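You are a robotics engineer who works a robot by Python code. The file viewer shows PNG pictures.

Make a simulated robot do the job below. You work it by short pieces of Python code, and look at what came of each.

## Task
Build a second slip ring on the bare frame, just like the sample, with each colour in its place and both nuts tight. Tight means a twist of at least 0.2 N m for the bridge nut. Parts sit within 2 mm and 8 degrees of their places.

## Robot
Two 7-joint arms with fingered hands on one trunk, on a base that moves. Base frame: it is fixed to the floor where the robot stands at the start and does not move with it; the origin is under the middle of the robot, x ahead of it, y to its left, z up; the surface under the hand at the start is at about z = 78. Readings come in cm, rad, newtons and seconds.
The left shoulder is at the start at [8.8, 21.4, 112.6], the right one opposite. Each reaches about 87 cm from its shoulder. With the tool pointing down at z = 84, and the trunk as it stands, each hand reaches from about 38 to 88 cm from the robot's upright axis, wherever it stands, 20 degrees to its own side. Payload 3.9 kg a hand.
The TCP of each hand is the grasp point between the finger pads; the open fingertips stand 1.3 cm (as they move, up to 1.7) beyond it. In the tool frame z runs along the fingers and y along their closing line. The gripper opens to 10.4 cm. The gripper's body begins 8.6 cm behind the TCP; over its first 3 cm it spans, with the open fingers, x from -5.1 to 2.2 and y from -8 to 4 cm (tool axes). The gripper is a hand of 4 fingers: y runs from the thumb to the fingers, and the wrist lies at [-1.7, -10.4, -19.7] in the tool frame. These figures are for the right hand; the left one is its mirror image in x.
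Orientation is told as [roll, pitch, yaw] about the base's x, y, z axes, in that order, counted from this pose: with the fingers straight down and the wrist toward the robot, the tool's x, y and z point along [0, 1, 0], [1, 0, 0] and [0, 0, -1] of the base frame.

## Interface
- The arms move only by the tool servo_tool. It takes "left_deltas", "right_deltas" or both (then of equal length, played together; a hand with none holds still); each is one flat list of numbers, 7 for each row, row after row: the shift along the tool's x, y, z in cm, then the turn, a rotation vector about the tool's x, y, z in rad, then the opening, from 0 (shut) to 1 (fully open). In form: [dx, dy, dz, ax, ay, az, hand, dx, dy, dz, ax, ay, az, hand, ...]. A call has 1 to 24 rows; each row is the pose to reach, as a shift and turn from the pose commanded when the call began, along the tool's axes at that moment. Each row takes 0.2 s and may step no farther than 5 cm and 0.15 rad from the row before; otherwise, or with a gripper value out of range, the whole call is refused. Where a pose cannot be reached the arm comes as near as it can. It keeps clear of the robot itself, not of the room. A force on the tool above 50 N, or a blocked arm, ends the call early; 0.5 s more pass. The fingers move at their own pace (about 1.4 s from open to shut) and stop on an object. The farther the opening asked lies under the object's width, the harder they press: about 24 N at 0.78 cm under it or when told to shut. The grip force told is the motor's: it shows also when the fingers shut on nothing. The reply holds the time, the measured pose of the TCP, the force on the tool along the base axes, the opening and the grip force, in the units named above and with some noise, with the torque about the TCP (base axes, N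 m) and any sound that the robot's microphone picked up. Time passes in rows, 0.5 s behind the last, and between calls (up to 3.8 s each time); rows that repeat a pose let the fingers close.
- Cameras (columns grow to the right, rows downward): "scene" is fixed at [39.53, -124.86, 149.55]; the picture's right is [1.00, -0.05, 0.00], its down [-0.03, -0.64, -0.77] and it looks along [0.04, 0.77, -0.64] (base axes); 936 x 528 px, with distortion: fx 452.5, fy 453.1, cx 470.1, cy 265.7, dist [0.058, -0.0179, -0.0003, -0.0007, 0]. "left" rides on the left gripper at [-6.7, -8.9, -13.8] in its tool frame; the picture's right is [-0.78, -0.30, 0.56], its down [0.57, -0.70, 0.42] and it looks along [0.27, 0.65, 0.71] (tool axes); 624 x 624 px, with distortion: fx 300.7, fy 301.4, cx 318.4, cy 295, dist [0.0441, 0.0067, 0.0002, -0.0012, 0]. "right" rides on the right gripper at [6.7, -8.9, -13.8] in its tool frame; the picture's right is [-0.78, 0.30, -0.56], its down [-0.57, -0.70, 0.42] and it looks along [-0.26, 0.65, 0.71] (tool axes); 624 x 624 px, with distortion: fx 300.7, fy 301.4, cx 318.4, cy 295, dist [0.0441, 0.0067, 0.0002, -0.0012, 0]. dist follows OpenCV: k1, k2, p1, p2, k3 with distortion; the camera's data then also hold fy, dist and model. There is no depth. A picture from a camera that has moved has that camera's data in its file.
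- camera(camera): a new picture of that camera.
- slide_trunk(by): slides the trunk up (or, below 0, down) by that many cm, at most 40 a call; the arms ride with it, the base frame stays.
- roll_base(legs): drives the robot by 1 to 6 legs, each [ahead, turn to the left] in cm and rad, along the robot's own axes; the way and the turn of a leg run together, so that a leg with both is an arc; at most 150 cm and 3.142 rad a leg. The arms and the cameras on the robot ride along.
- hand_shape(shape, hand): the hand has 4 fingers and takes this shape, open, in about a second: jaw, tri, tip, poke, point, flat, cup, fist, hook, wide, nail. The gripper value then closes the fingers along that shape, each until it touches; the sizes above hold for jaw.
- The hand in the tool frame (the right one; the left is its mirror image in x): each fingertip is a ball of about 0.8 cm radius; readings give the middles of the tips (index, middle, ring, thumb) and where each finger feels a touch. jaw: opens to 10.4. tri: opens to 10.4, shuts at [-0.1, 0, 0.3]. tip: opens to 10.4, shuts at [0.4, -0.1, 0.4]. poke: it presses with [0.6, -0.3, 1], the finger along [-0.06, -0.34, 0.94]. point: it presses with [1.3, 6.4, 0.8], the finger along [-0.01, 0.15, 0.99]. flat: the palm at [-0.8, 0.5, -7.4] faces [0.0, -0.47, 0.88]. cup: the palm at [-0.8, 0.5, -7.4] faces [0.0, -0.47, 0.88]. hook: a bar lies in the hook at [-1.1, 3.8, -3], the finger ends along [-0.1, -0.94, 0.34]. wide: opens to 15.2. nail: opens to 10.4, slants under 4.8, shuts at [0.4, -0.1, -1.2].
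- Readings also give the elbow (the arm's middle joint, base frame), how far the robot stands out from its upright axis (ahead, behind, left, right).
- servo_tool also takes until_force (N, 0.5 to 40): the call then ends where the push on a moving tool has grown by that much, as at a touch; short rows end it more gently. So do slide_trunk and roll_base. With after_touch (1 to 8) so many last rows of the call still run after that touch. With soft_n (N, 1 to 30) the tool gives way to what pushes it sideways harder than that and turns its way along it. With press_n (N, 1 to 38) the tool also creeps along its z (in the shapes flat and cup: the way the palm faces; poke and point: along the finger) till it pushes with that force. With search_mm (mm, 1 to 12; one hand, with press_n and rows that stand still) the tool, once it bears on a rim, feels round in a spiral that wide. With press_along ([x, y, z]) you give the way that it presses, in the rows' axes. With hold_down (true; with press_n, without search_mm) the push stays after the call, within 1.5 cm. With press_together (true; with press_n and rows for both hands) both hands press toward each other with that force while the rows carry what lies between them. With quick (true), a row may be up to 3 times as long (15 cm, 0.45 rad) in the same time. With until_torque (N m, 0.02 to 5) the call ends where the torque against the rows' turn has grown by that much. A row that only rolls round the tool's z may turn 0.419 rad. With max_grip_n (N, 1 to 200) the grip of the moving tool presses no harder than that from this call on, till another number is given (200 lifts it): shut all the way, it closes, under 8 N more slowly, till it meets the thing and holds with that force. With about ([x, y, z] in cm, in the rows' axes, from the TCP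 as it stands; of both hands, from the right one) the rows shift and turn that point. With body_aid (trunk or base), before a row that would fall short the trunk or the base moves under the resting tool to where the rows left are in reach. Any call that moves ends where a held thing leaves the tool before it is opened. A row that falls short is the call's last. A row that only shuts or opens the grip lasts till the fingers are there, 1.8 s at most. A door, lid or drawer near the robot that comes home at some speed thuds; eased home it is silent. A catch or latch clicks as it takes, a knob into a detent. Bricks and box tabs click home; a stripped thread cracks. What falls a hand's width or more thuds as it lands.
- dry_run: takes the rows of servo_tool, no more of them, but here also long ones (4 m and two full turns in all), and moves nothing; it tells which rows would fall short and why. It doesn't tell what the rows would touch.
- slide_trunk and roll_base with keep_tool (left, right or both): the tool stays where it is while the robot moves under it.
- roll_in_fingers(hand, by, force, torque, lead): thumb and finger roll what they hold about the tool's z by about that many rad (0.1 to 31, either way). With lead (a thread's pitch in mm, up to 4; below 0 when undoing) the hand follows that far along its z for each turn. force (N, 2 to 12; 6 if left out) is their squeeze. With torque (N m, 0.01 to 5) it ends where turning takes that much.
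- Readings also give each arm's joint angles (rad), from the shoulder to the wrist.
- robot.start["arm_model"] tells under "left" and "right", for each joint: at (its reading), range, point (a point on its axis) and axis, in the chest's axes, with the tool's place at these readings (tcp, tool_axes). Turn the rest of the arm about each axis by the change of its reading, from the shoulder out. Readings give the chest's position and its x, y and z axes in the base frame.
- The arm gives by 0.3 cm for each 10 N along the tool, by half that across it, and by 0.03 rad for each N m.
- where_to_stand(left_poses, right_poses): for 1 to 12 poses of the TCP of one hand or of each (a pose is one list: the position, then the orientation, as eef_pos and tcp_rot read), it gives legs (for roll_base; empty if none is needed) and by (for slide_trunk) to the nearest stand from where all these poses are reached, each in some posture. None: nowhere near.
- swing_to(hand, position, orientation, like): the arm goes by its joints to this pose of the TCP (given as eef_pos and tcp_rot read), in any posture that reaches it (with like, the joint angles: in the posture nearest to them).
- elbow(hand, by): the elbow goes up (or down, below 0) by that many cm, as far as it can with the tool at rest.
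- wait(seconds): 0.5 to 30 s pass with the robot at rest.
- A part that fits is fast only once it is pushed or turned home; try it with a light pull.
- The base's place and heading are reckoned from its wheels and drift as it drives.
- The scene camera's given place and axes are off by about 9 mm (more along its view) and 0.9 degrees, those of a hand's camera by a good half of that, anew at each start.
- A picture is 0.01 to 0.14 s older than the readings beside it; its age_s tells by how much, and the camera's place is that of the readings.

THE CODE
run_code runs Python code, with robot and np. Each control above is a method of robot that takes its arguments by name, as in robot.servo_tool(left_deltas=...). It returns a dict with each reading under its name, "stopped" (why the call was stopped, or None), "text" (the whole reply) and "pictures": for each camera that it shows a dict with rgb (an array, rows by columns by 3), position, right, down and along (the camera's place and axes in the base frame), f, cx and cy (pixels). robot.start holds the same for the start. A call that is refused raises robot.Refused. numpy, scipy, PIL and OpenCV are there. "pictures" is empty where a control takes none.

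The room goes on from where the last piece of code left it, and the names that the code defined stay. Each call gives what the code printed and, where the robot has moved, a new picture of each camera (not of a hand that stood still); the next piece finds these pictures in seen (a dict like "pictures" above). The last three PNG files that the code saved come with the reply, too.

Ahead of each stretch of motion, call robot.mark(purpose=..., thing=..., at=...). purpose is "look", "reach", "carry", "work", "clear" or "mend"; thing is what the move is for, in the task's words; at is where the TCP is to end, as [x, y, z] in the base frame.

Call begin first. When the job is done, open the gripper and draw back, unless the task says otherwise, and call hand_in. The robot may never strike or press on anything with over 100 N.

Request:
begin()

```text
The code runs in /workdir/runs/start0.
time: 0.0
left_eef_pos: [60.05, -8.45, 114.5]
left_tcp_rot: [0.0, -0.001, -0.001]
left_contact_force: [-0.3, 0.4, -0.8]
left_wrist_torque: [0.0, 0.05, -0.01]
left_opening: 10.36
left_gripper_force: 0.2
left_shape: jaw
left_fingertips: [[-1.15, 5.89, 0.3], [1.03, 5.93, 0.36], [3.51, 6.01, 0.02], [-0.06, -6.02, 0.14]]
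left_joint angles: [2.07, 0.604, -1.398, 1.108, -1.6, 1.44, -2.178]
left_elbow: [33.72, 22.82, 127.85]
right_eef_pos: [40.92, -44.79, 107.35]
right_tcp_rot: [-0.001, 0.0, -0.001]
right_contact_force: [-0.3, 0.5, 0.8]
right_wrist_torque: [0.02, -0.02, 0.03]
right_opening: 10.35
right_gripper_force: 0.1
right_shape: jaw
right_fingertips: [[1.23, 5.91, 0.26], [-1.05, 6.01, 0.41], [-3.56, 5.89, -0.03], [0.04, -6.02, 0.13]]
right_joint angles: [-0.047, 1.15, 0.82, 2.257, 1.379, -1.833, 0.36]
right_elbow: [8.16, -49.68, 99.87]
trunk travel left (down, up): [-55.0, 39.0]
robot x, y, heading: [0.09, 0.05, 0.002]
stands out: [67.8, 23.5, 29.8, 56.8]
chest position: [0.06, -0.03, 109.71]
chest axes: [[1.0, 0.0, -0.0002], [0.0, 1.0, 0.0002], [0.0002, -0.0002, 1.0]]
at 0 s; pictures: scene, right, left
```

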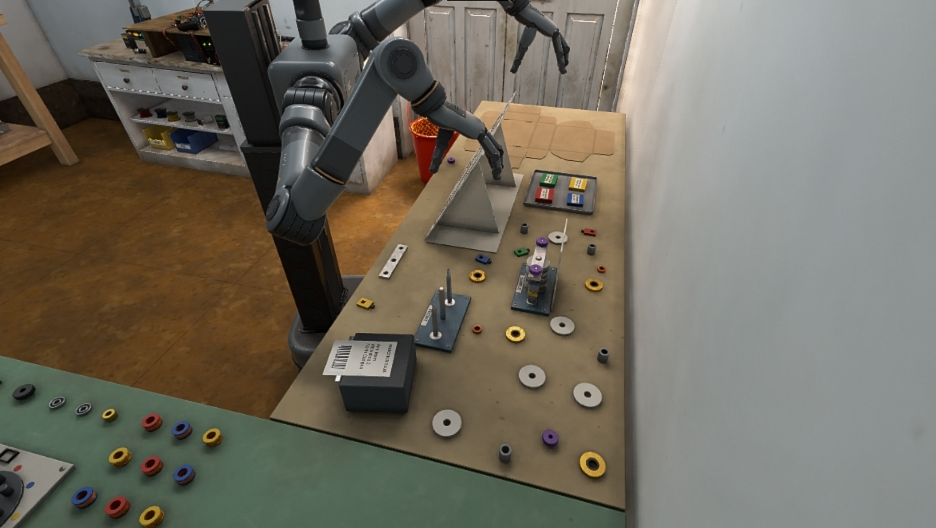

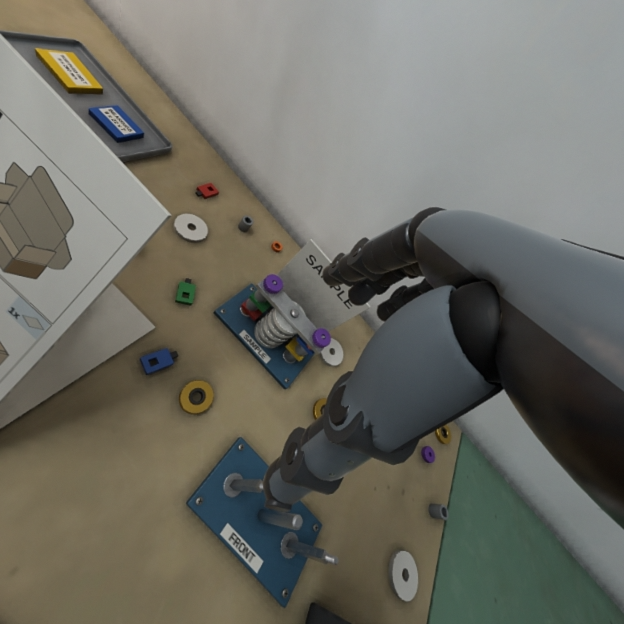

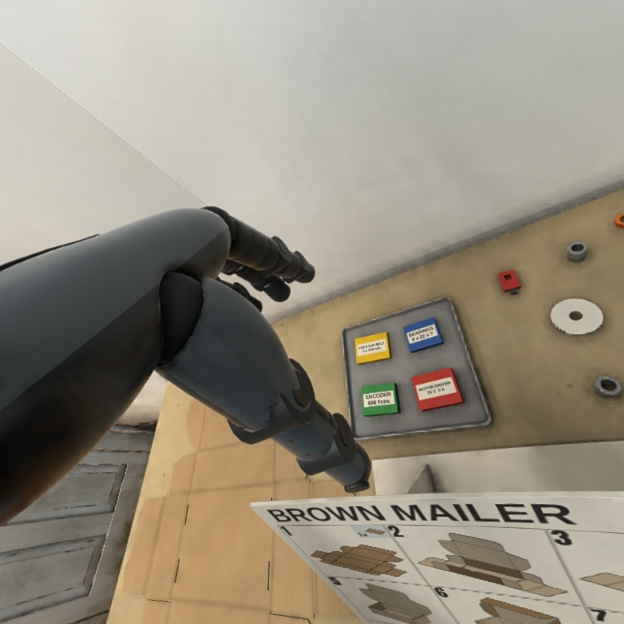

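```python
import numpy as np, cv2, os
from PIL import Image
print(robot.start.keys())
for k,v in robot.start['pictures'].items():
    print(k,{kk:(vv if kk!='rgb' else vv.shape) for kk,vv in v.items()})
print(robot.start['arm_model'])
def crop(pic,box,s,name):
    im=Image.fromarray(pic['rgb']).crop(box)
    im=im.resize((int(im.width*s),int(im.height*s)),Image.BICUBIC)
    im.save(name)
P=robot.start['pictures']
crop(P['scene'],(340,190,640,500),4,'a.png')
crop(P['scene'],(490,210,610,330),9,'b.png')
crop(P['right'],(200,230,380,410),6,'c.png')
print(os.listdir('.'))
```

```text
dict_keys(['stopped', 'text', 'time', 'left_eef_pos', 'left_tcp_rot', 'left_contact_force', 'left_wrist_torque', 'left_opening', 'left_gripper_force', 'left_shape', 'left_fingertips', 'left_joint angles', 'left_elbow', 'right_eef_pos', 'right_tcp_rot', 'right_contact_force', 'right_wrist_torque', 'right_opening', 'right_gripper_force', 'right_shape', 'right_fingertips', 'right_joint angles', 'right_elbow', 'trunk travel left (down, up)', 'robot x, y, heading', 'stands out', 'chest position', 'chest axes', 'pictures', 'arm_model'])
scene {'position': array([  39.53, -124.86,  149.55]), 'right': array([ 0.9989, -0.047 ,  0.    ]), 'down': array([-0.0302, -0.6412, -0.7668]), 'along': array([ 0.0361,  0.7659, -0.6419]), 'f': 452.5, 'cx': 470.1, 'cy': 265.7, 'fy': 453.1, 'dist': array([ 0.058 , -0.0179, -0.0003, -0.0007,  0.    ]), 'model': 'radial', 'age_s': 0.027, 'rgb': (528, 936, 3)}
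right {'position': array([ 31.89, -38.07, 121.13]), 'right': array([ 0.2988, -0.7763,  0.555 ]), 'down': array([-0.7009, -0.5732, -0.4245]), 'along': array([ 0.6476, -0.2622, -0.7154]), 'f': 300.7, 'cx': 318.4, 'cy': 295.0, 'fy': 301.4, 'dist': array([ 0.0441,  0.0067,  0.0002, -0.0012,  0.    ]), 'model': 'radial', 'age_s': 0.043, 'rgb': (624, 624, 3)}
left {'position': array([ 51.07, -15.16, 128.18]), 'right': array([-0.2948, -0.7752, -0.5588]), 'down': array([-0.7014,  0.5726, -0.4244]), 'along': array([ 0.649 ,  0.2668, -0.7124]), 'f': 300.7, 'cx': 318.4, 'cy': 295.0, 'fy': 301.4, 'dist': array([ 0.0441,  0.0067,  0.0002, -0.0012,  0.    ]), 'model': 'radial', 'age_s': 0.018, 'rgb': (624, 624, 3)}
{'left': {'at': [2.07066, 0.60406, -1.39749, 1.10881, -1.60029, 1.4392, -2.178], 'range': [[-1.15192, 2.96706], [-0.40143, 2.56563], [-2.56563, 2.56563], [0.03491, 2.51327], [-2.86234, 2.86234], [-2.00713, 2.00713], [-3.00197, 3.00197]], 'point': [[6.98, 15.37, 0.01], [8.78, 21.43, 2.91], [16.05, 22.74, 7.47], [33.52, 22.86, 18.11], [41.31, 15.69, 22.08], [49.58, -6.69, 24.51], [52.89, -6.69, 20.11]], 'axis': [[0.0, -0.9554, -0.2954], [-0.4794, -0.2592, 0.8384], [-0.8373, -0.151, -0.5254], [0.5175, 0.0909, -0.8508], [-0.5309, 0.8139, -0.236], [0.6555, 0.5709, 0.4944], [-0.6021, -0.0001, 0.7984]], 'slides': [False, False, False, False, False, False, False], 'tcp': [60.03, -8.37, 4.85], 'tool_axes': [[-0.0004, 1.0, -0.0002], [1.0, 0.0004, 0.0003], [0.0003, -0.0002, -1.0]]}, 'right': {'at': [-0.04712, 1.15104, 0.81996, 2.25723, 1.37864, -1.83172, 0.36041], 'range': [[-1.15192, 2.96706], [-0.40143, 2.56563], [-2.56563, 2.56563], [0.03491, 2.51327], [-2.86234, 2.86234], [-2.00713, 2.00713], [-3.00197, 3.00197]], 'point': [[6.98, -15.34, 0.01], [6.89, -22.29, 0.01], [6.62, -30.21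, -3.51], [8.1, -49.6, -9.85], [15.54, -48.57, -1.4], [30.41, -46.43, 17.29], [33.72, -46.43, 12.9]], 'axis': [[0.0, -0.9553, 0.2957], [-0.9989, 0.0139, 0.0449], [-0.031, -0.913, -0.4067], [-0.7063, -0.2679, 0.6553], [0.5667, 0.3408, 0.7501], [0.2816, -0.9357, 0.2124], [0.6019, -0.0002, -0.7986]], 'slides': [False, False, False, False, False, False, False], 'tcp': [40.85, -44.76, -2.37], 'tool_axes': [[0.0, 1.0, -0.0002], [1.0, 0.0, 0.0001], [0.0001, -0.0002, -1.0]]}}
['now.json', '.link', '.new', 'a.png', '.mark', 'c.png', '.shown', 'printed.txt', 'pics', 'b.png']
at 0 s; pictures: a.png, b.png, c.png
```

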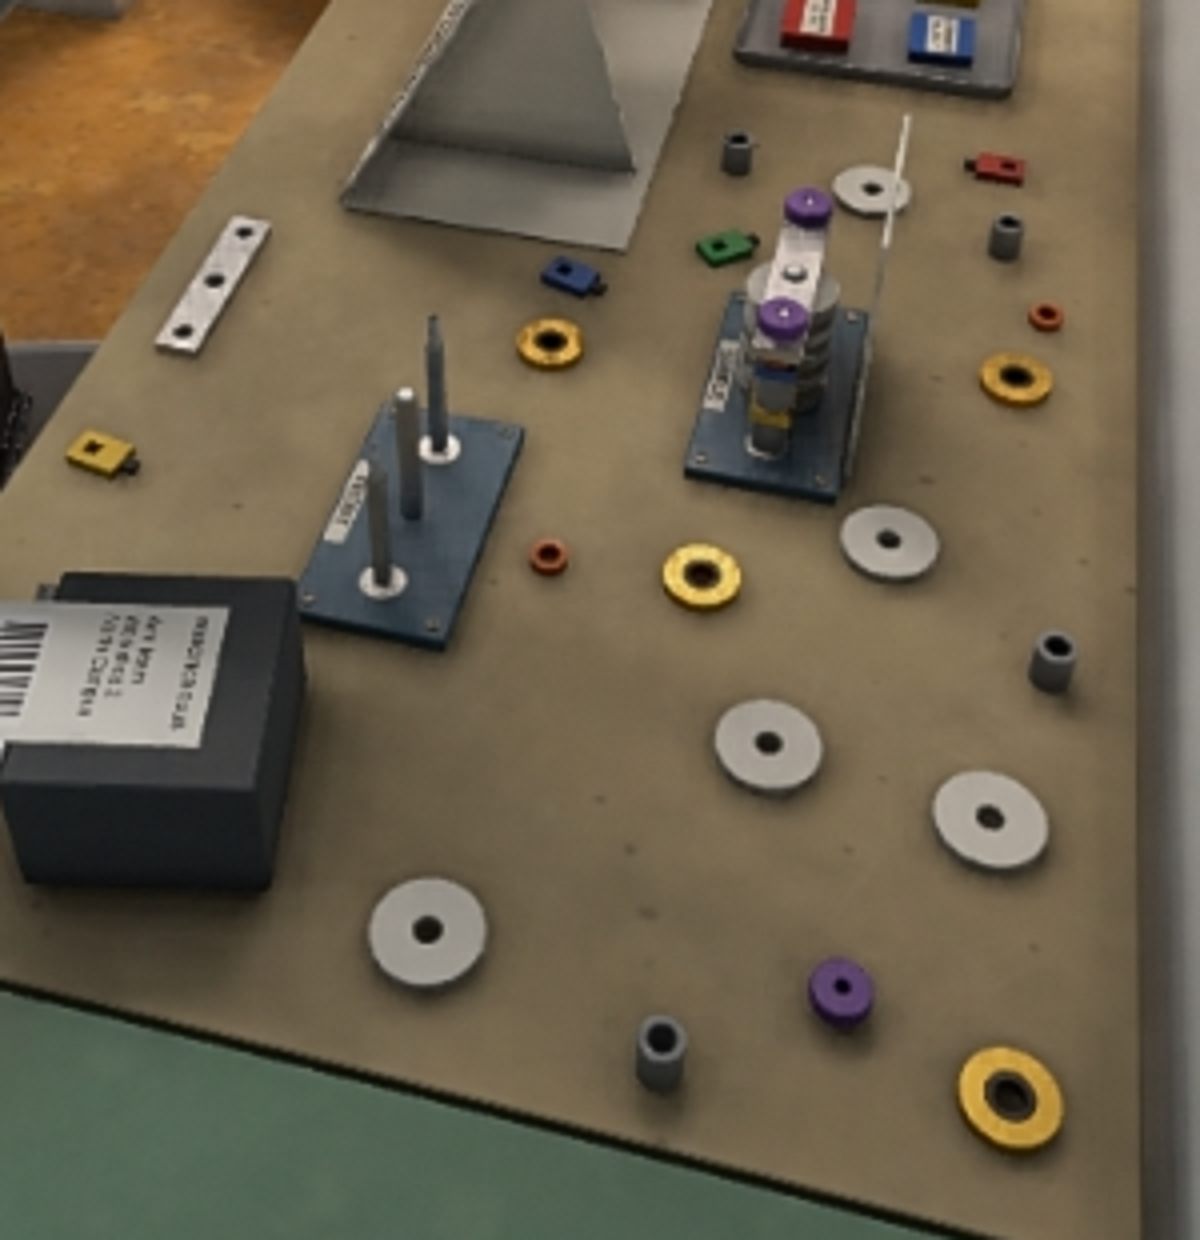

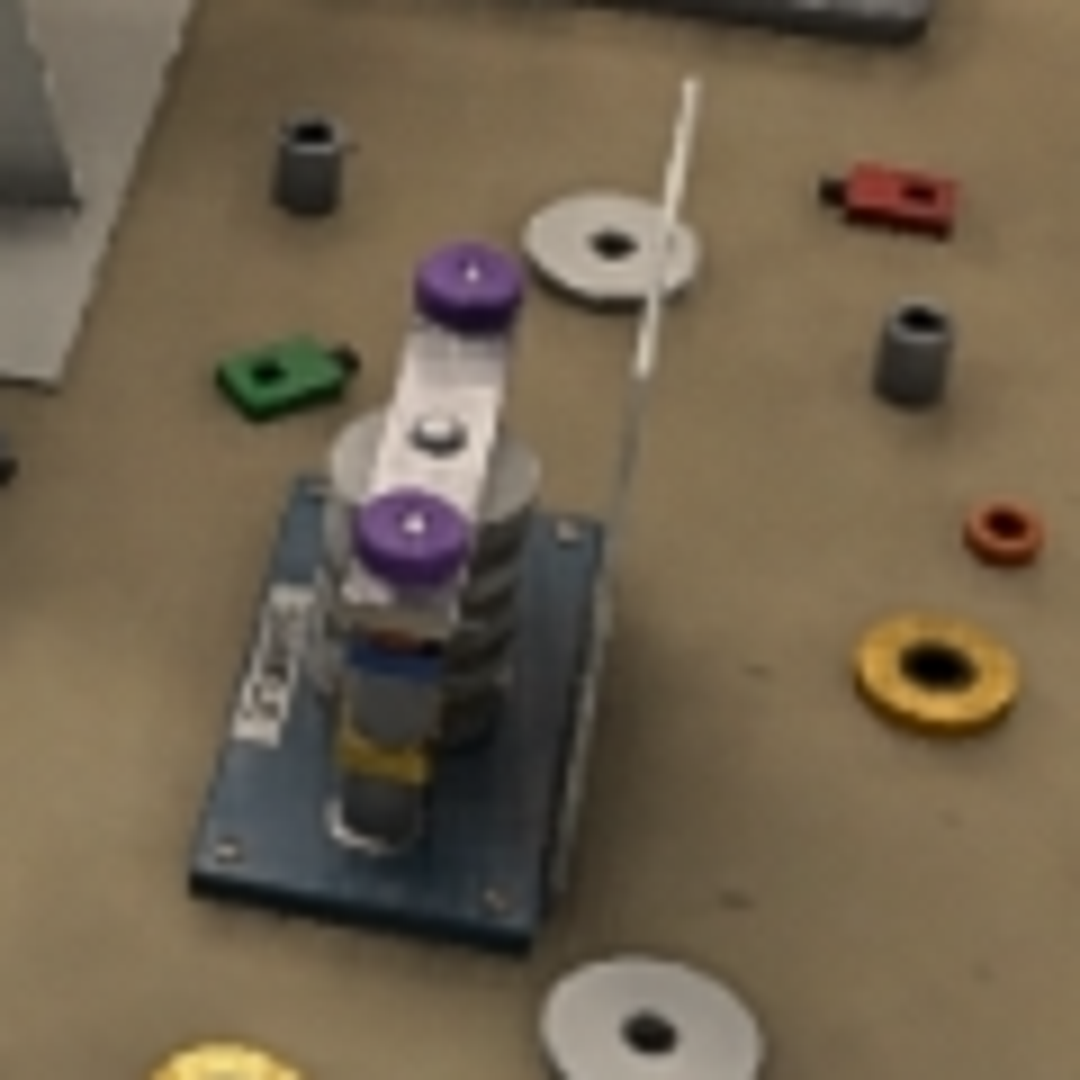

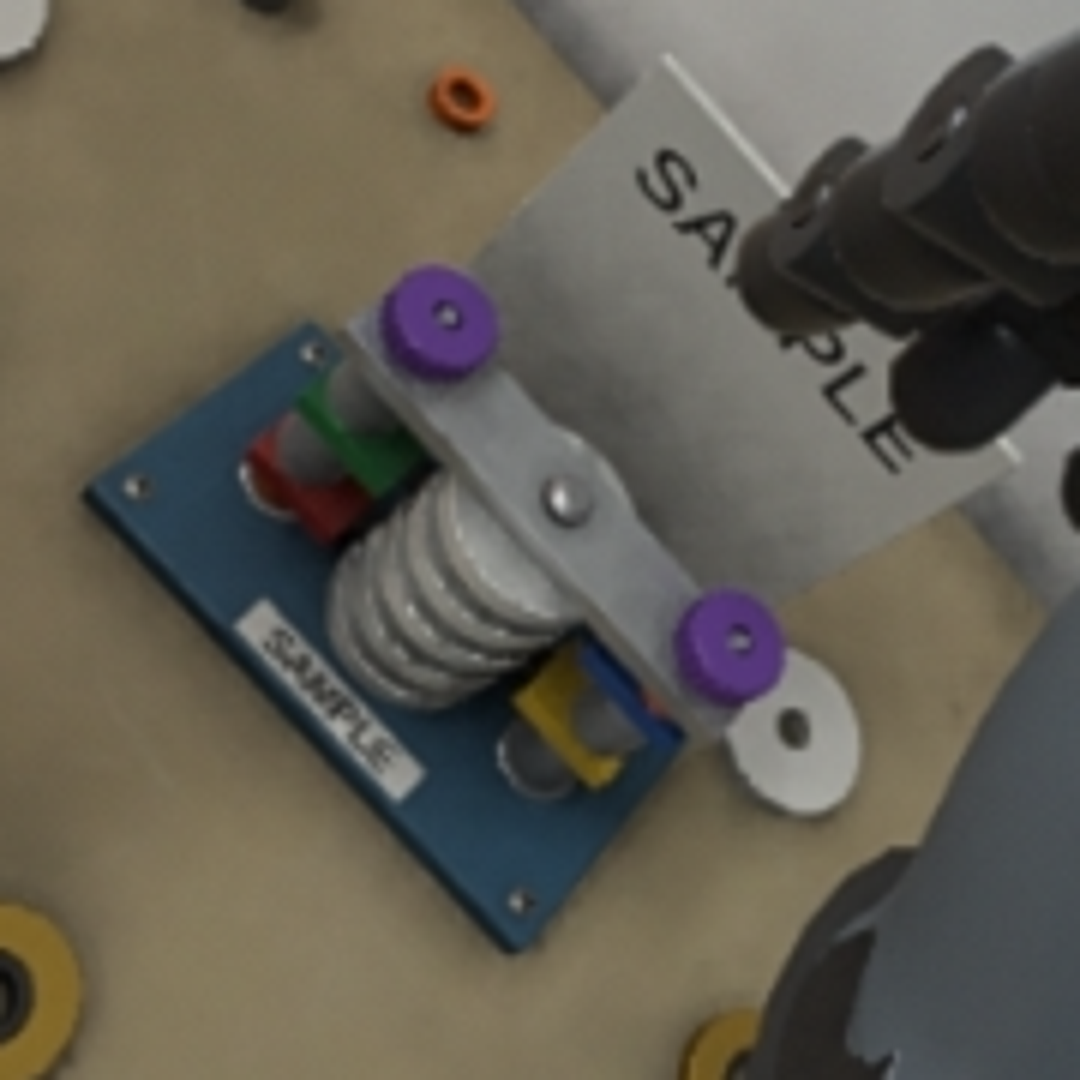

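```python
import time
from scipy.spatial.transform import Rotation as Rot
def undist(pic,uv):
    uv=np.asarray(uv,float).reshape(-1,1,2)
    K=np.array([[pic['f'],0,pic['cx']],[0,pic['fy'],pic['cy']],[0,0,1]])
    return cv2.undistortPointsIter(uv,K,np.asarray(pic['dist'],float),None,None,(3,50,1e-9)).reshape(-1,2)
def camR(pic):
    R=np.array([pic['right'],pic['down'],pic['along']],float).T
    U,S,Vt=np.linalg.svd(R); return U@Vt
def rays(pic,uv):
    n=undist(pic,uv); d=np.c_[n,np.ones(len(n))]@camR(pic).T
    return d/np.linalg.norm(d,axis=1,keepdims=True)
def onz(pic,uv,z):
    d=rays(pic,uv); p=np.asarray(pic['position'],float)
    t=(z-p[2])/d[:,2]; r=p+d*t[:,None]
    return r[0] if len(r)==1 else r
def proj(pic,X):
    X=np.asarray(X,float).reshape(-1,3)
    c=(X-pic['position'])@camR(pic)
    x=c[:,0]/c[:,2]; y=c[:,1]/c[:,2]
    k1,k2,p1,p2,k3=pic['dist']; r2=x*x+y*y
    g=1+k1*r2+k2*r2*r2+k3*r2**3
    xd=x*g+2*p1*x*y+p2*(r2+2*x*x); yd=y*g+p1*(r2+2*y*y)+2*p2*x*y
    return np.c_[pic['f']*xd+pic['cx'],pic['fy']*yd+pic['cy']]
def tri(obs):
    A=np.zeros((3,3));b=np.zeros(3)
    for pic,uv in obs:
        d=rays(pic,uv)[0];M=np.eye(3)-np.outer(d,d);A+=M;b+=M@pic['position']
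    X=np.linalg.solve(A,b)
    return X,[np.round(proj(pic,X)[0]-uv,1) for pic,uv in obs]
def avg(cam,n=8):
    ps=[robot.camera(camera=cam) for i in range(n)]
    ps=[p['pictures'][cam] for p in ps]
    o=dict(ps[0]); o['rgb']=np.mean([p['rgb'].astype(float) for p in ps],0).round().astype(np.uint8)
    for k in ['position','right','down','along']: o[k]=np.mean([p[k] for p in ps],0)
    return o
t=time.time()
r=robot.camera(camera='scene'); print(r.keys(), r['text'], time.time()-t)
S0=avg('scene',12); R0=avg('right',8); L0=avg('left',4)
print(time.time()-t)
crop(S0,(400,90,640,250),5,'a.png')
crop(S0,(340,220,500,380),7,'b.png')
crop(R0,(130,160,470,624),2.5,'c.png')
```

```text
dict_keys(['stopped', 'text', 'taken', 'pictures']) taken 2.0148098468780518
29.297138929367065
at 0 s; pictures: a.png, b.png, c.png
```

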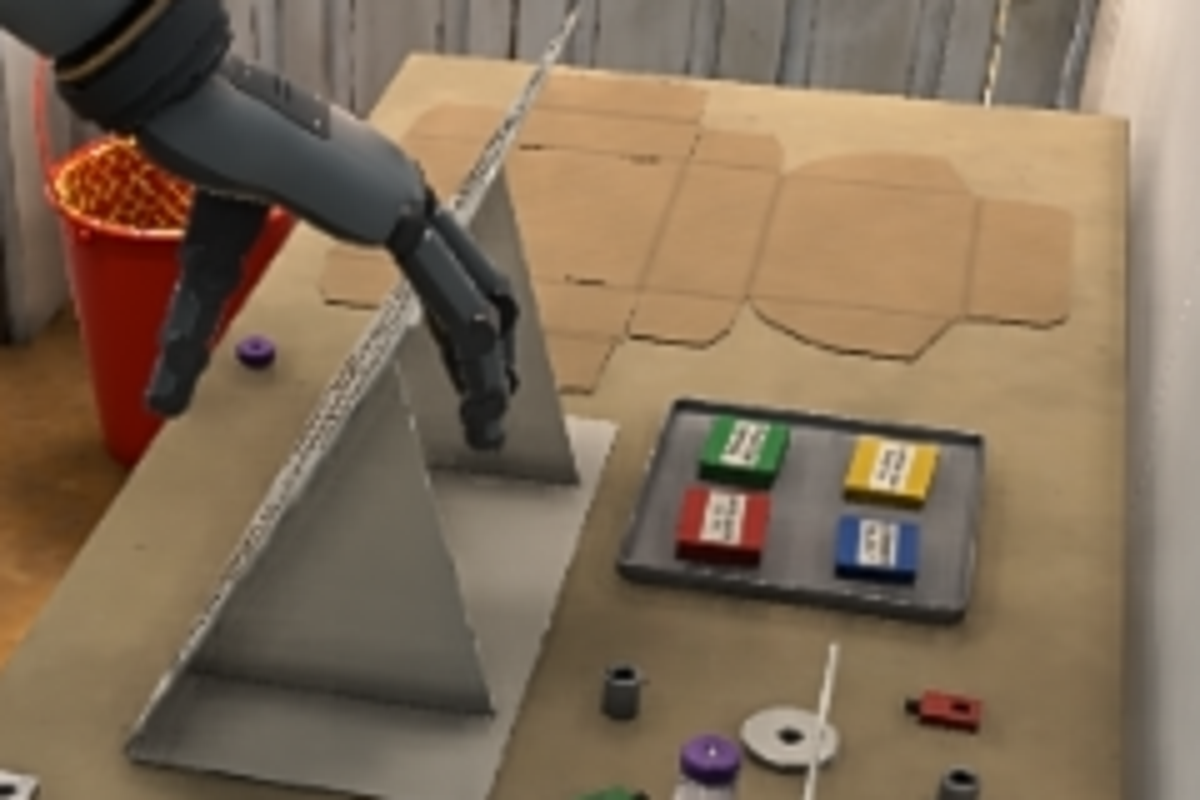

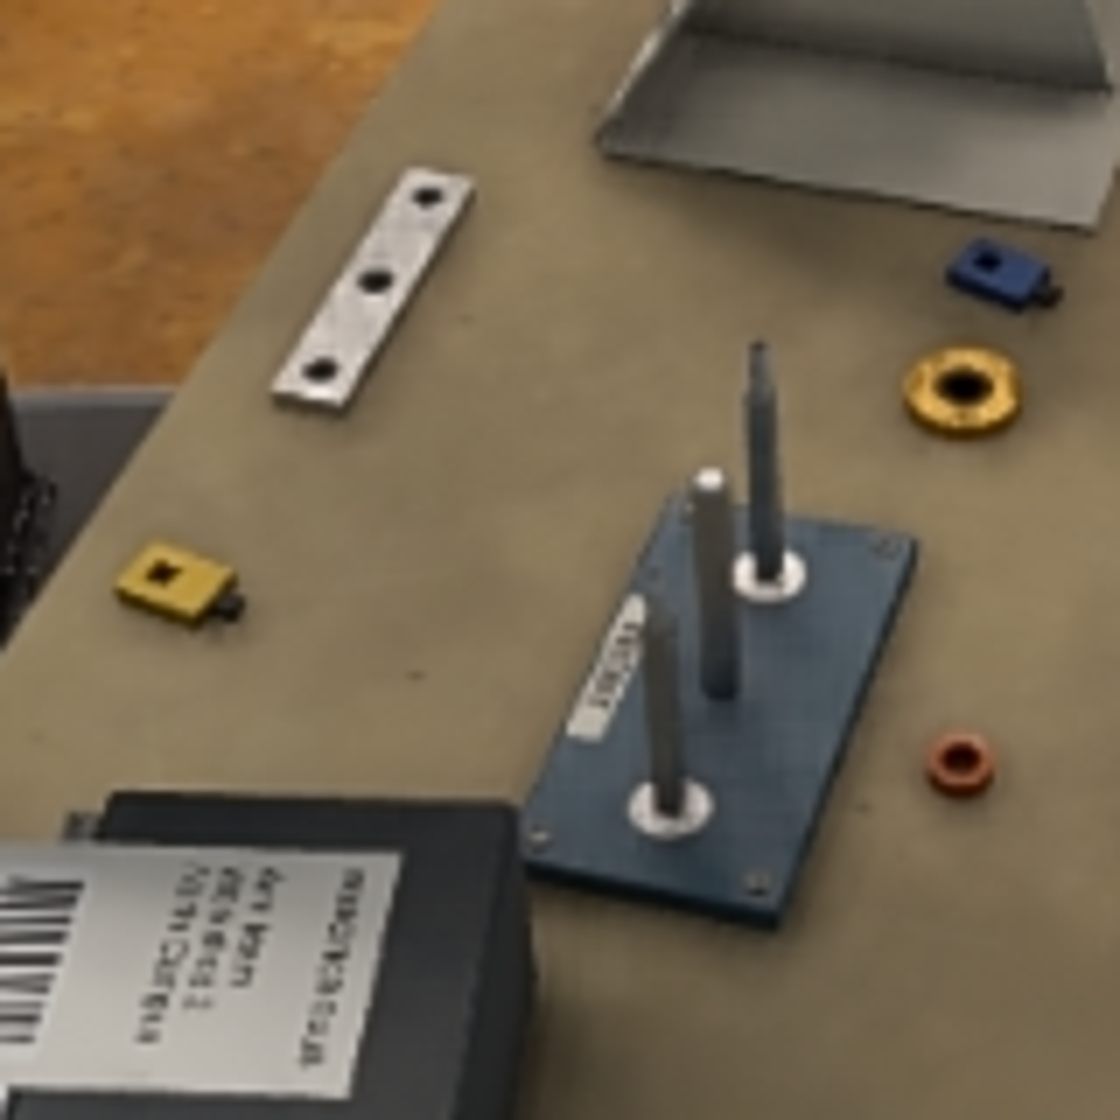

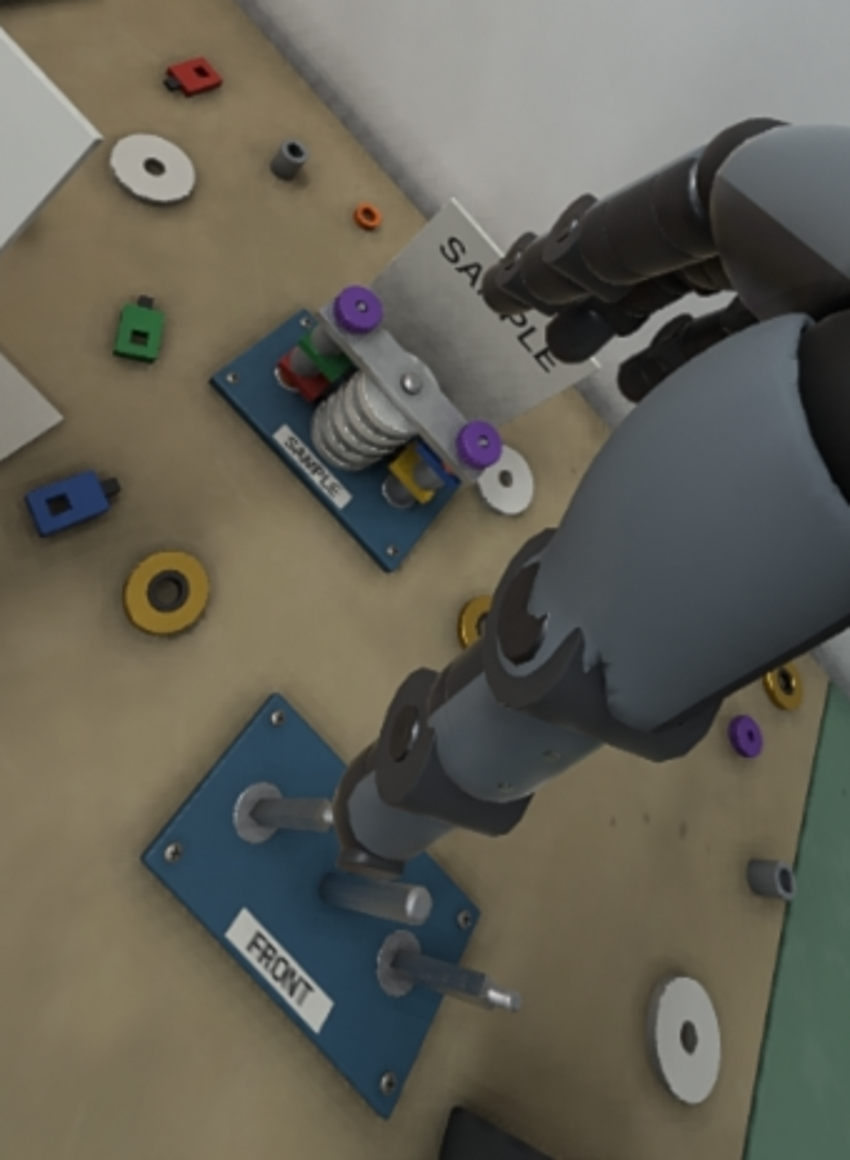

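```python
def c2(box,s): return lambda x,y:(box[0]+(x+0.5)/s-0.5,box[1]+(y+0.5)/s-0.5)
A=c2((340,190),4); C=c2((130,160),2.5); B=c2((340,220),7); A2=c2((400,90),5)
sp={'disc1':A(872,188),'disc2':A(889,540),'disc3':A(768,742),'disc4':A(990,817),'disc5':A(427,930),
'ring1':A(550,341),'ring2':A(1017,376),'ring3':A(701,573),'ring4':A(1010,1097),
'sp1':A(737,139),'sp2':A(1007,222),'sp3':A(1057,645),'sp4':A(661,1036),
'or1':A(1046,313),'or2':A(549,553),'yel':A(93,446),'blu':A(565,268),'grn':A(718,244),'red':A(1010,165),
'bridge':A(215,280),'brL':A(244,232),'brR':A(183,331),'nut1':A(842,986),'nut2':A2(256,345),
'postLb':B(768,574),'postRb':B(670,805),'postRt':B(655,600),'postLt':B(760,343),'shaft_t':B(710,479),
'sLn':c2((490,210),9)(471,272),'sRn':c2((490,210),9)(414,524),'sSh':c2((490,210),9)(437,428)}
rp={'disc1':C(154,166),'disc2':C(505,478),'disc5':C(689,1037),'ring1':C(167,590),'ring4':C(786,683),'sp2':C(295,151),'sp4':C(785,882),
'or1':C(368,214),'blu':C(59,503),'grn':C(139,337),'red':C(201,70),'nut1':C(750,736),'postLb':C(259,812),'postRb':C(399,962),'postRt':C(516,1002),'shaft_t':C(418,903),
'sLn':C(361,306),'sRn':C(483,442),'sSh':C(411,382)}
for k in sp:
    s=f"{k:8s} {np.round(onz(S0,sp[k],78.5),1)}"
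    if k in rp:
        X,e=tri([(S0,sp[k]),(R0,rp[k])]); s+=f" R:{np.round(onz(R0,rp[k],78.5),1)} tri {np.round(X,2)} {e}"
    print(s)
for n,uv in dict(tabNL=(271,418),tabNR=(625,510),tabFR=(625,114),tabFL=(482,101),sign1=(426,241),sign2=(497,252),sign3=(523,175)).items(): print(n,onz(S0,uv,78).round(1))
```

```text
disc1    [ 67.2 -29.2  78.5] R:[ 66.  -28.5  78.5] tri [ 67.32 -28.08  77.37] [array([-0.9,  0.9]), array([ 0.7, -1.8])]
disc2    [ 62.  -60.3  78.5] R:[ 61.3 -60.4  78.5] tri [ 61.72 -60.43  78.4 ] [array([-1.2,  0.7]), array([ 0.5, -1.5])]
disc3    [ 53.6 -72.8  78.5]
disc4    [ 63.1 -77.3  78.5]
disc5    [ 37.5 -81.8  78.5] R:[ 36.8 -82.9  78.5] tri [ 37.1  -82.23  79.15] [array([-2.3,  0.3]), array([ 0.1, -3.8])]
ring1    [ 45.  -43.6  78.5] R:[ 43.7 -43.6  78.5] tri [ 44.4  -43.59  78.27] [array([-2.7,  0.9]), array([ 2.5, -5.1])]
ring2    [ 72.  -47.9  78.5]
ring3    [ 51.8 -62.2  78.5]
ring4    [ 60.6 -90.1  78.5] R:[ 60.5 -90.9  78.5] tri [ 60.36 -90.34  78.96] [array([-0.8,  0.4]), array([ 0.1, -0.7])]
sp1      [ 59.1 -23.2  78.5]
sp2      [ 75.1 -33.3  78.5] R:[ 75.1 -34.6  78.5] tri [ 74.54 -34.58  79.32] [array([-0.5,  0.5]), array([ 0.3, -0.9])]
sp3      [ 68.8 -67.6  78.5]
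sp4      [ 47.  -87.   78.5] R:[ 46.9 -91.   78.5] tri [ 46.48 -88.25  80.72] [array([-1.9,  0.5]), array([ 0.1, -2.3])]
or1      [ 75.2 -42.4  78.5] R:[ 74.5 -41.7  78.5] tri [ 75.41 -41.7   77.78] [array([-0.4,  0.4]), array([ 0.2, -0.6])]
or2      [ 44.  -60.4  78.5]
yel      [ 19.1 -51.2  78.5]
blu      [ 46.4 -36.7  78.5] R:[ 44.8 -36.8  78.5] tri [ 45.7  -36.65  78.16] [array([-2.8,  1.1]), array([ 3.1, -5.6])]
grn      [ 56.3 -34.7  78.5] R:[ 54.9 -34.6  78.5] tri [ 55.89 -34.36  77.87] [array([-1.8,  1.2]), array([ 1.6, -3.4])]
red      [ 76.9 -27.1  78.5] R:[ 75.9 -26.   78.5] tri [ 77.39 -25.61  77.26] [array([-0.4,  0.5]), array([ 0.2, -0.8])]
bridge   [ 24.6 -36.8  78.5]
brL      [ 26.1 -32.   78.5]
brR      [ 23.1 -41.6  78.5]
nut1     [ 54.8 -85.1  78.5] R:[ 54.7 -87.   78.5] tri [ 54.4  -85.82  79.57] [array([-1.2,  0.5]), array([ 0.2, -1.3])]
nut2     [39.6 16.7 78.5]
postLb   [ 38.3 -52.3  78.5] R:[ 37.  -53.2  78.5] tri [ 37.6  -52.95  78.99] [array([-3.2,  0.5]), array([ 2.6, -6.8])]
postRb   [ 35.3 -61.9  78.5] R:[ 34.1 -63.1  78.5] tri [ 34.71 -62.59  79.25] [array([-3.1,  0.3]), array([ 1.6, -6.8])]
postRt   [ 34.7 -53.3  78.5] R:[ 34.7 -70.5  78.5] tri [ 34.72 -63.1   88.16] [array([-3.4,  0.3]), array([ 1.3, -8.7])]
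postLt   [ 38.1 -40.9  78.5]
shaft_t  [ 36.4 -47.8  78.5] R:[ 36.5 -63.2  78.5] tri [ 36.18 -57.78  87.64] [array([-3.3,  0.4]), array([ 1.9, -8.1])]
sLn      [ 62.8 -30.4  78.5] R:[ 66.6 -44.8  78.5] tri [ 59.39 -43.28  87.9 ] [array([-1.3,  1. ]), array([ 0.9, -2.4])]
sRn      [ 59.4 -41.6  78.5] R:[ 62.8 -57.7  78.5] tri [ 56.29 -53.26  88.16] [array([-1.6,  1. ]), array([ 1. , -2.6])]
sSh      [ 60.7 -37.5  78.5] R:[ 63.5 -50.7  78.5] tri [ 57.79 -48.2   86.88] [array([-1.5,  1. ]), array([ 1. , -2.5])]
tabNL [  7.1 -79.   78. ]
tabNR [ 63.8 -96.8  78. ]
tabFR [110.3  52.5  78. ]
tabFL [53.9 70.2 78. ]
sign1 [ 32.4 -28.8  78. ]
sign2 [ 50.7 -34.4  78. ]
sign3 [62.7  5.2 78. ]
at 0 s; pictures: none, as the robot has not moved
```

```python
def tiles(items,name,half=16,s=8,cols=5):
    ims=[]
    for lab,pic,uv in items:
        M=np.array([[s,0,-(uv[0]-half)*s],[0,s,-(uv[1]-half)*s]],float)
        im=cv2.warpAffine(pic['rgb'],M,(int(2*half*s),int(2*half*s)),flags=cv2.INTER_LANCZOS4)
        cv2.putText(im,lab,(3,16),0,0.6,(255,255,0),1); ims.append(im)
    while len(ims)%cols: ims.append(np.zeros_like(ims[0]))
    Image.fromarray(np.vstack([np.hstack(ims[i:i+cols]) for i in range(0,len(ims),cols)])).save(name)
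tiles([(k,S0,sp[k]) for k in list(sp)[:19]+['nut1','nut2']],'a.png',half=18,s=7,cols=6)
tiles([(k,R0,rp[k]) for k in rp if k[:2]!='sL' and k[:2]!='sR'][:16],'b.png',half=26,s=6,cols=4)
tiles([('s',L0,(576,316)),('s',L0,(510,281)),('s',L0,(577,250)),('s',L0,(604,386))],'c.png',half=32,s=7,cols=2)
for uv in [(290,350),(305,368),(340,277),(364,277),(296,330)]: print(uv,onz(S0,uv,0).round(1),onz(S0,uv,20).round(1))
for uv in [(0,356),(271,418)]: print(onz(S0,uv,78))
```

```text
(290, 350) [-29.7   2.4   0. ] [-20.5 -14.6  20. ]
(305, 368) [-21.4  -7.3   0. ] [-13.2 -23.   20. ]
(340, 277) [-17.1  47.9   0. ] [-9.5 24.8 20. ]
(364, 277) [-5.3 47.3  0. ] [ 0.7 24.3 20. ]
(296, 330) [-30.   13.5   0. ] [-20.7  -5.   20. ]
[-47.99586565 -62.27473349  78.        ]
[  7.07332036 -78.99627058  78.        ]
at 0 s; pictures: a.png, b.png, c.png
```

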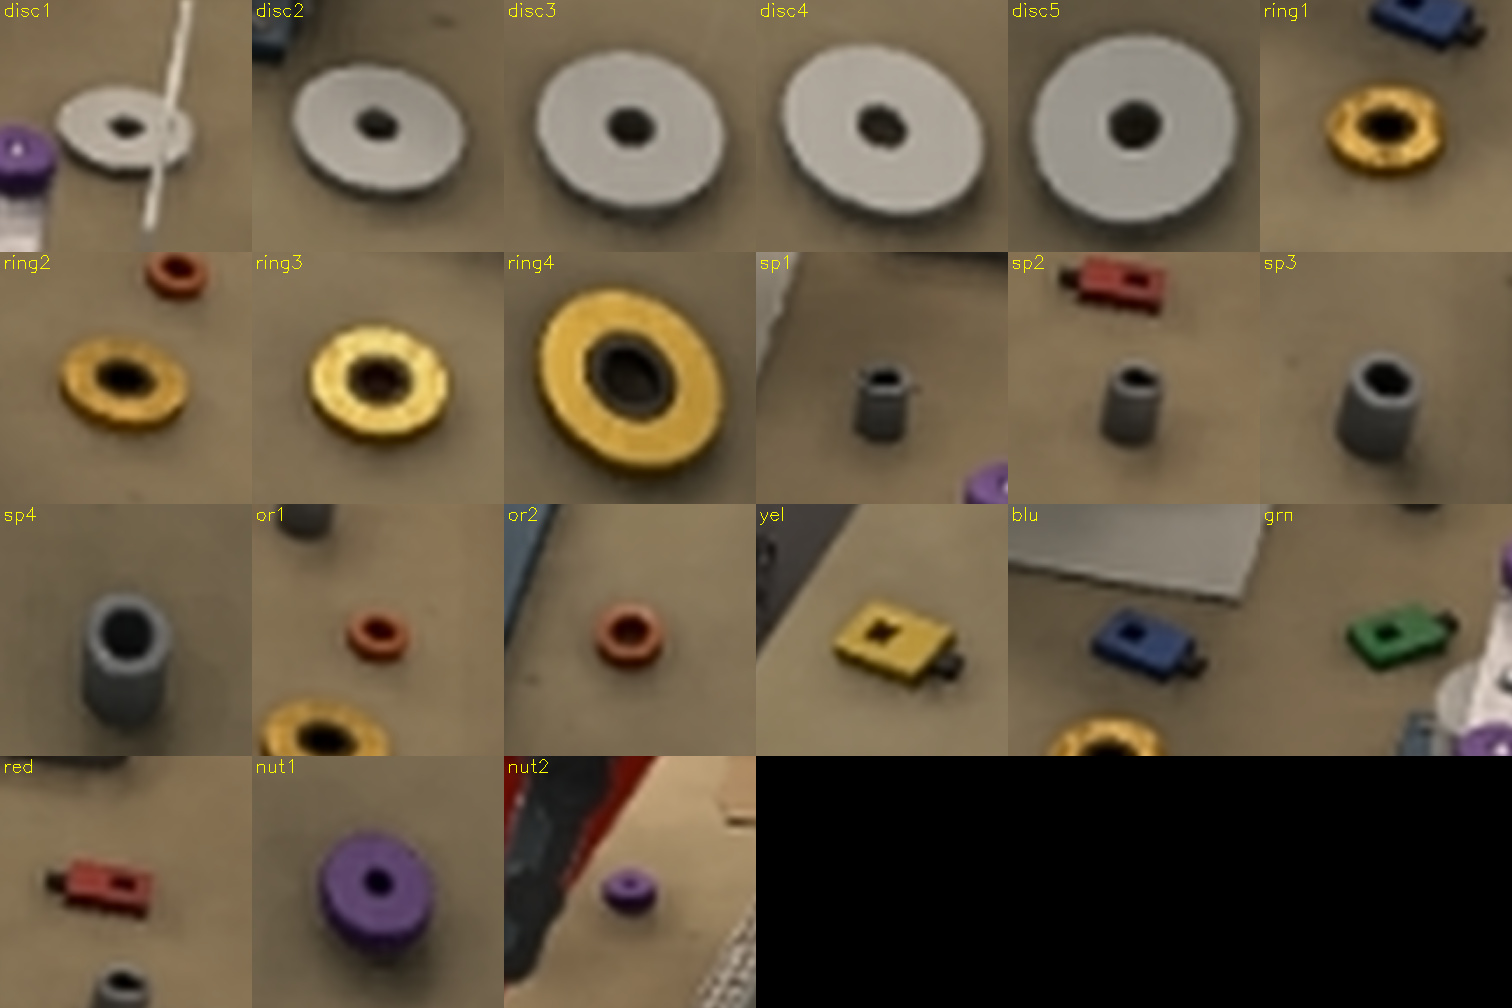

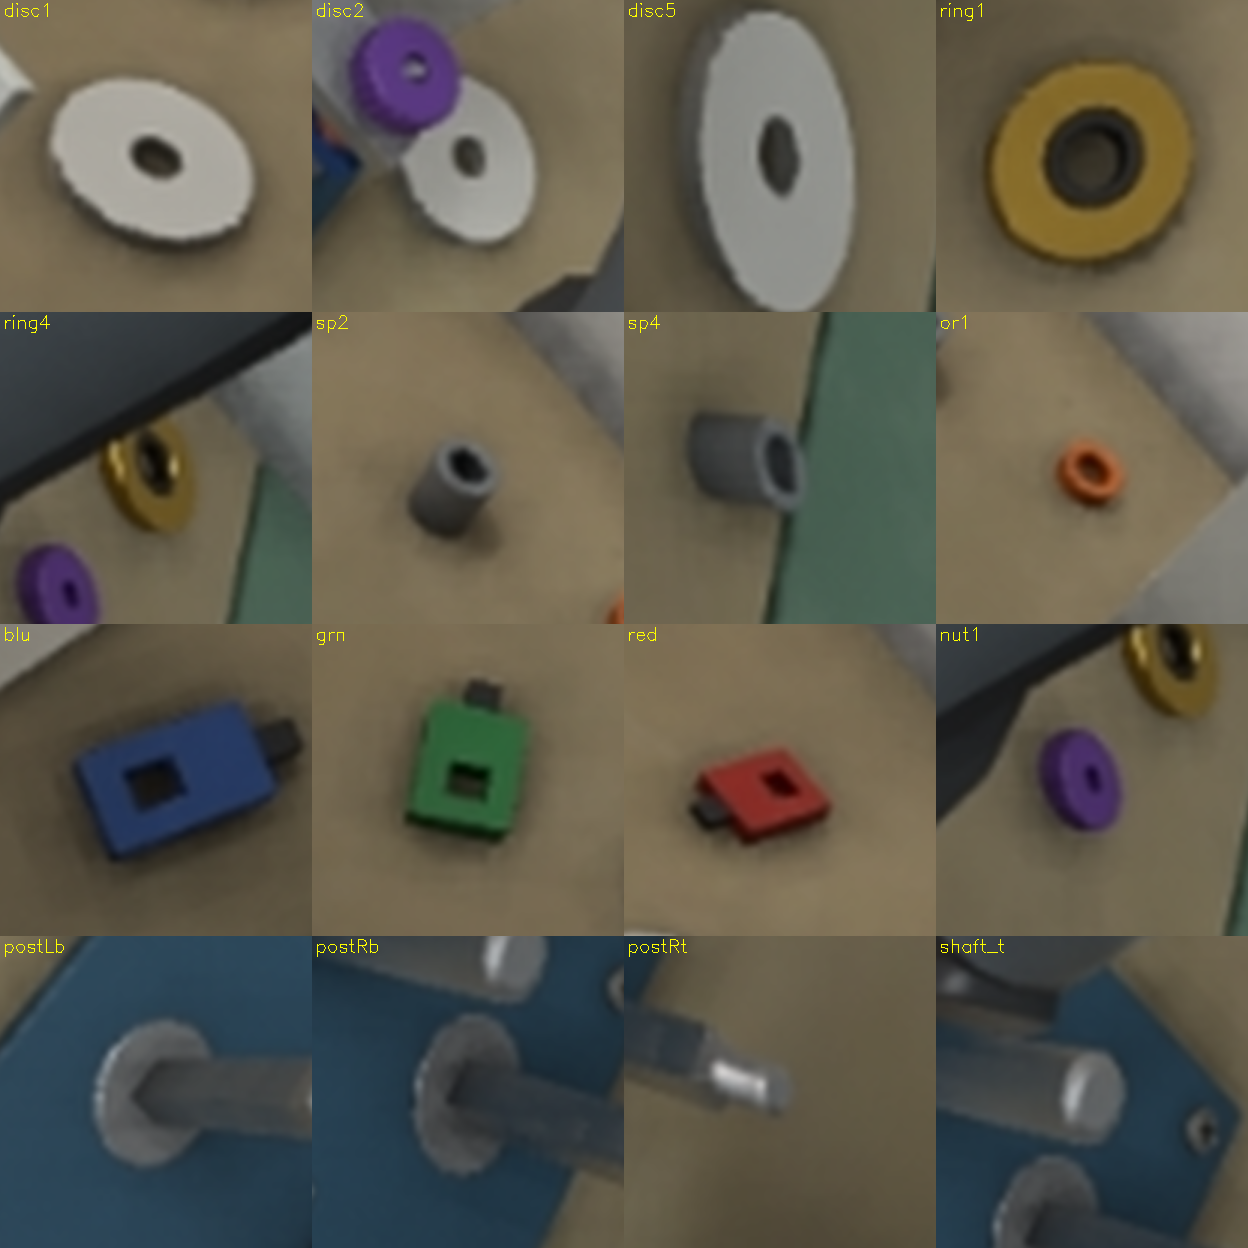

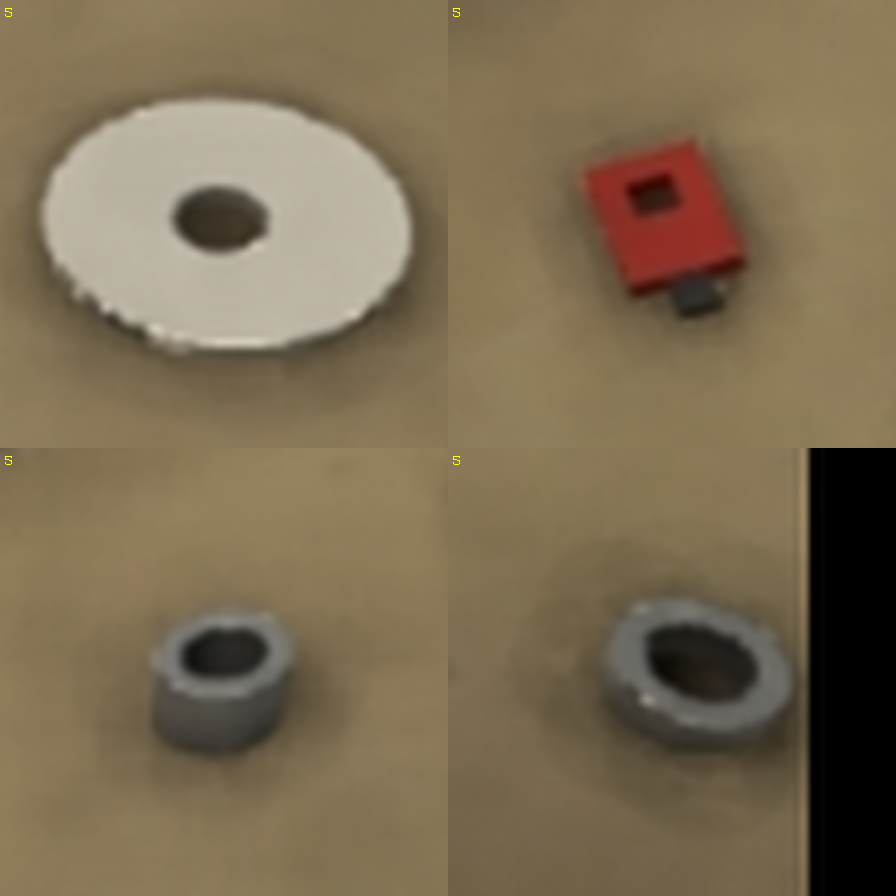

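```python
TH=-0.302
U=np.array([np.cos(TH),np.sin(TH),0]);V=np.array([-np.sin(TH),np.cos(TH),0])
def uv_(p): return np.array([p[0]*U[0]+p[1]*U[1],p[0]*V[0]+p[1]*V[1]])
def xy_(u,v,z=0): return u*U+v*V+np.array([0,0,z])
def ortho(pic,c,z,half=4,ppc=40,th=None):
    th=TH if th is None else th
    n=int(2*half*ppc); g=(np.arange(n)+0.5)/ppc-half
    a=np.array([np.cos(th),np.sin(th),0]);b=np.array([-np.sin(th),np.cos(th),0])
    X=np.array([c[0],c[1],z])-g[:,None,None]*a-g[None,:,None]*b
    q=proj(pic,X.reshape(-1,3)).reshape(n,n,2).astype(np.float32)
    return cv2.remap(pic['rgb'],q[...,0],q[...,1],cv2.INTER_CUBIC)
def grid(im,ppc,step=1):
    im=im.copy();n=im.shape[0];c=n/2
    for k in range(-20,21):
        p=int(round(c+k*step*ppc))
        if 0<=p<n:
            im[p,::4]=(0,255,255) if k else (255,0,0); im[::4,p]=(0,255,255) if k else (255,0,0)
    return im
ims=[]
for k,z in [('disc5',78.5),('ring1',78.6),('blu',78.6),('grn',78.6),('or1',78.5),('sp2',80),('nut1',79.3),('disc1',78.5)]:
    ims.append(grid(ortho(R0,onz(R0,rp[k],z),z,3.5,45),45))
Image.fromarray(np.vstack([np.hstack(ims[:4]),np.hstack(ims[4:])])).save('a.png')
Image.fromarray(grid(ortho(S0,xy_(60,-30),78.3,55,12),12,10)).save('b.png')
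Image.fromarray(grid(ortho(R0,onz(R0,C(325,890),78.8),78.8,10,50),50,1)).save('c.png')
```

```text
at 0 s; pictures: a.png, b.png, c.png
```

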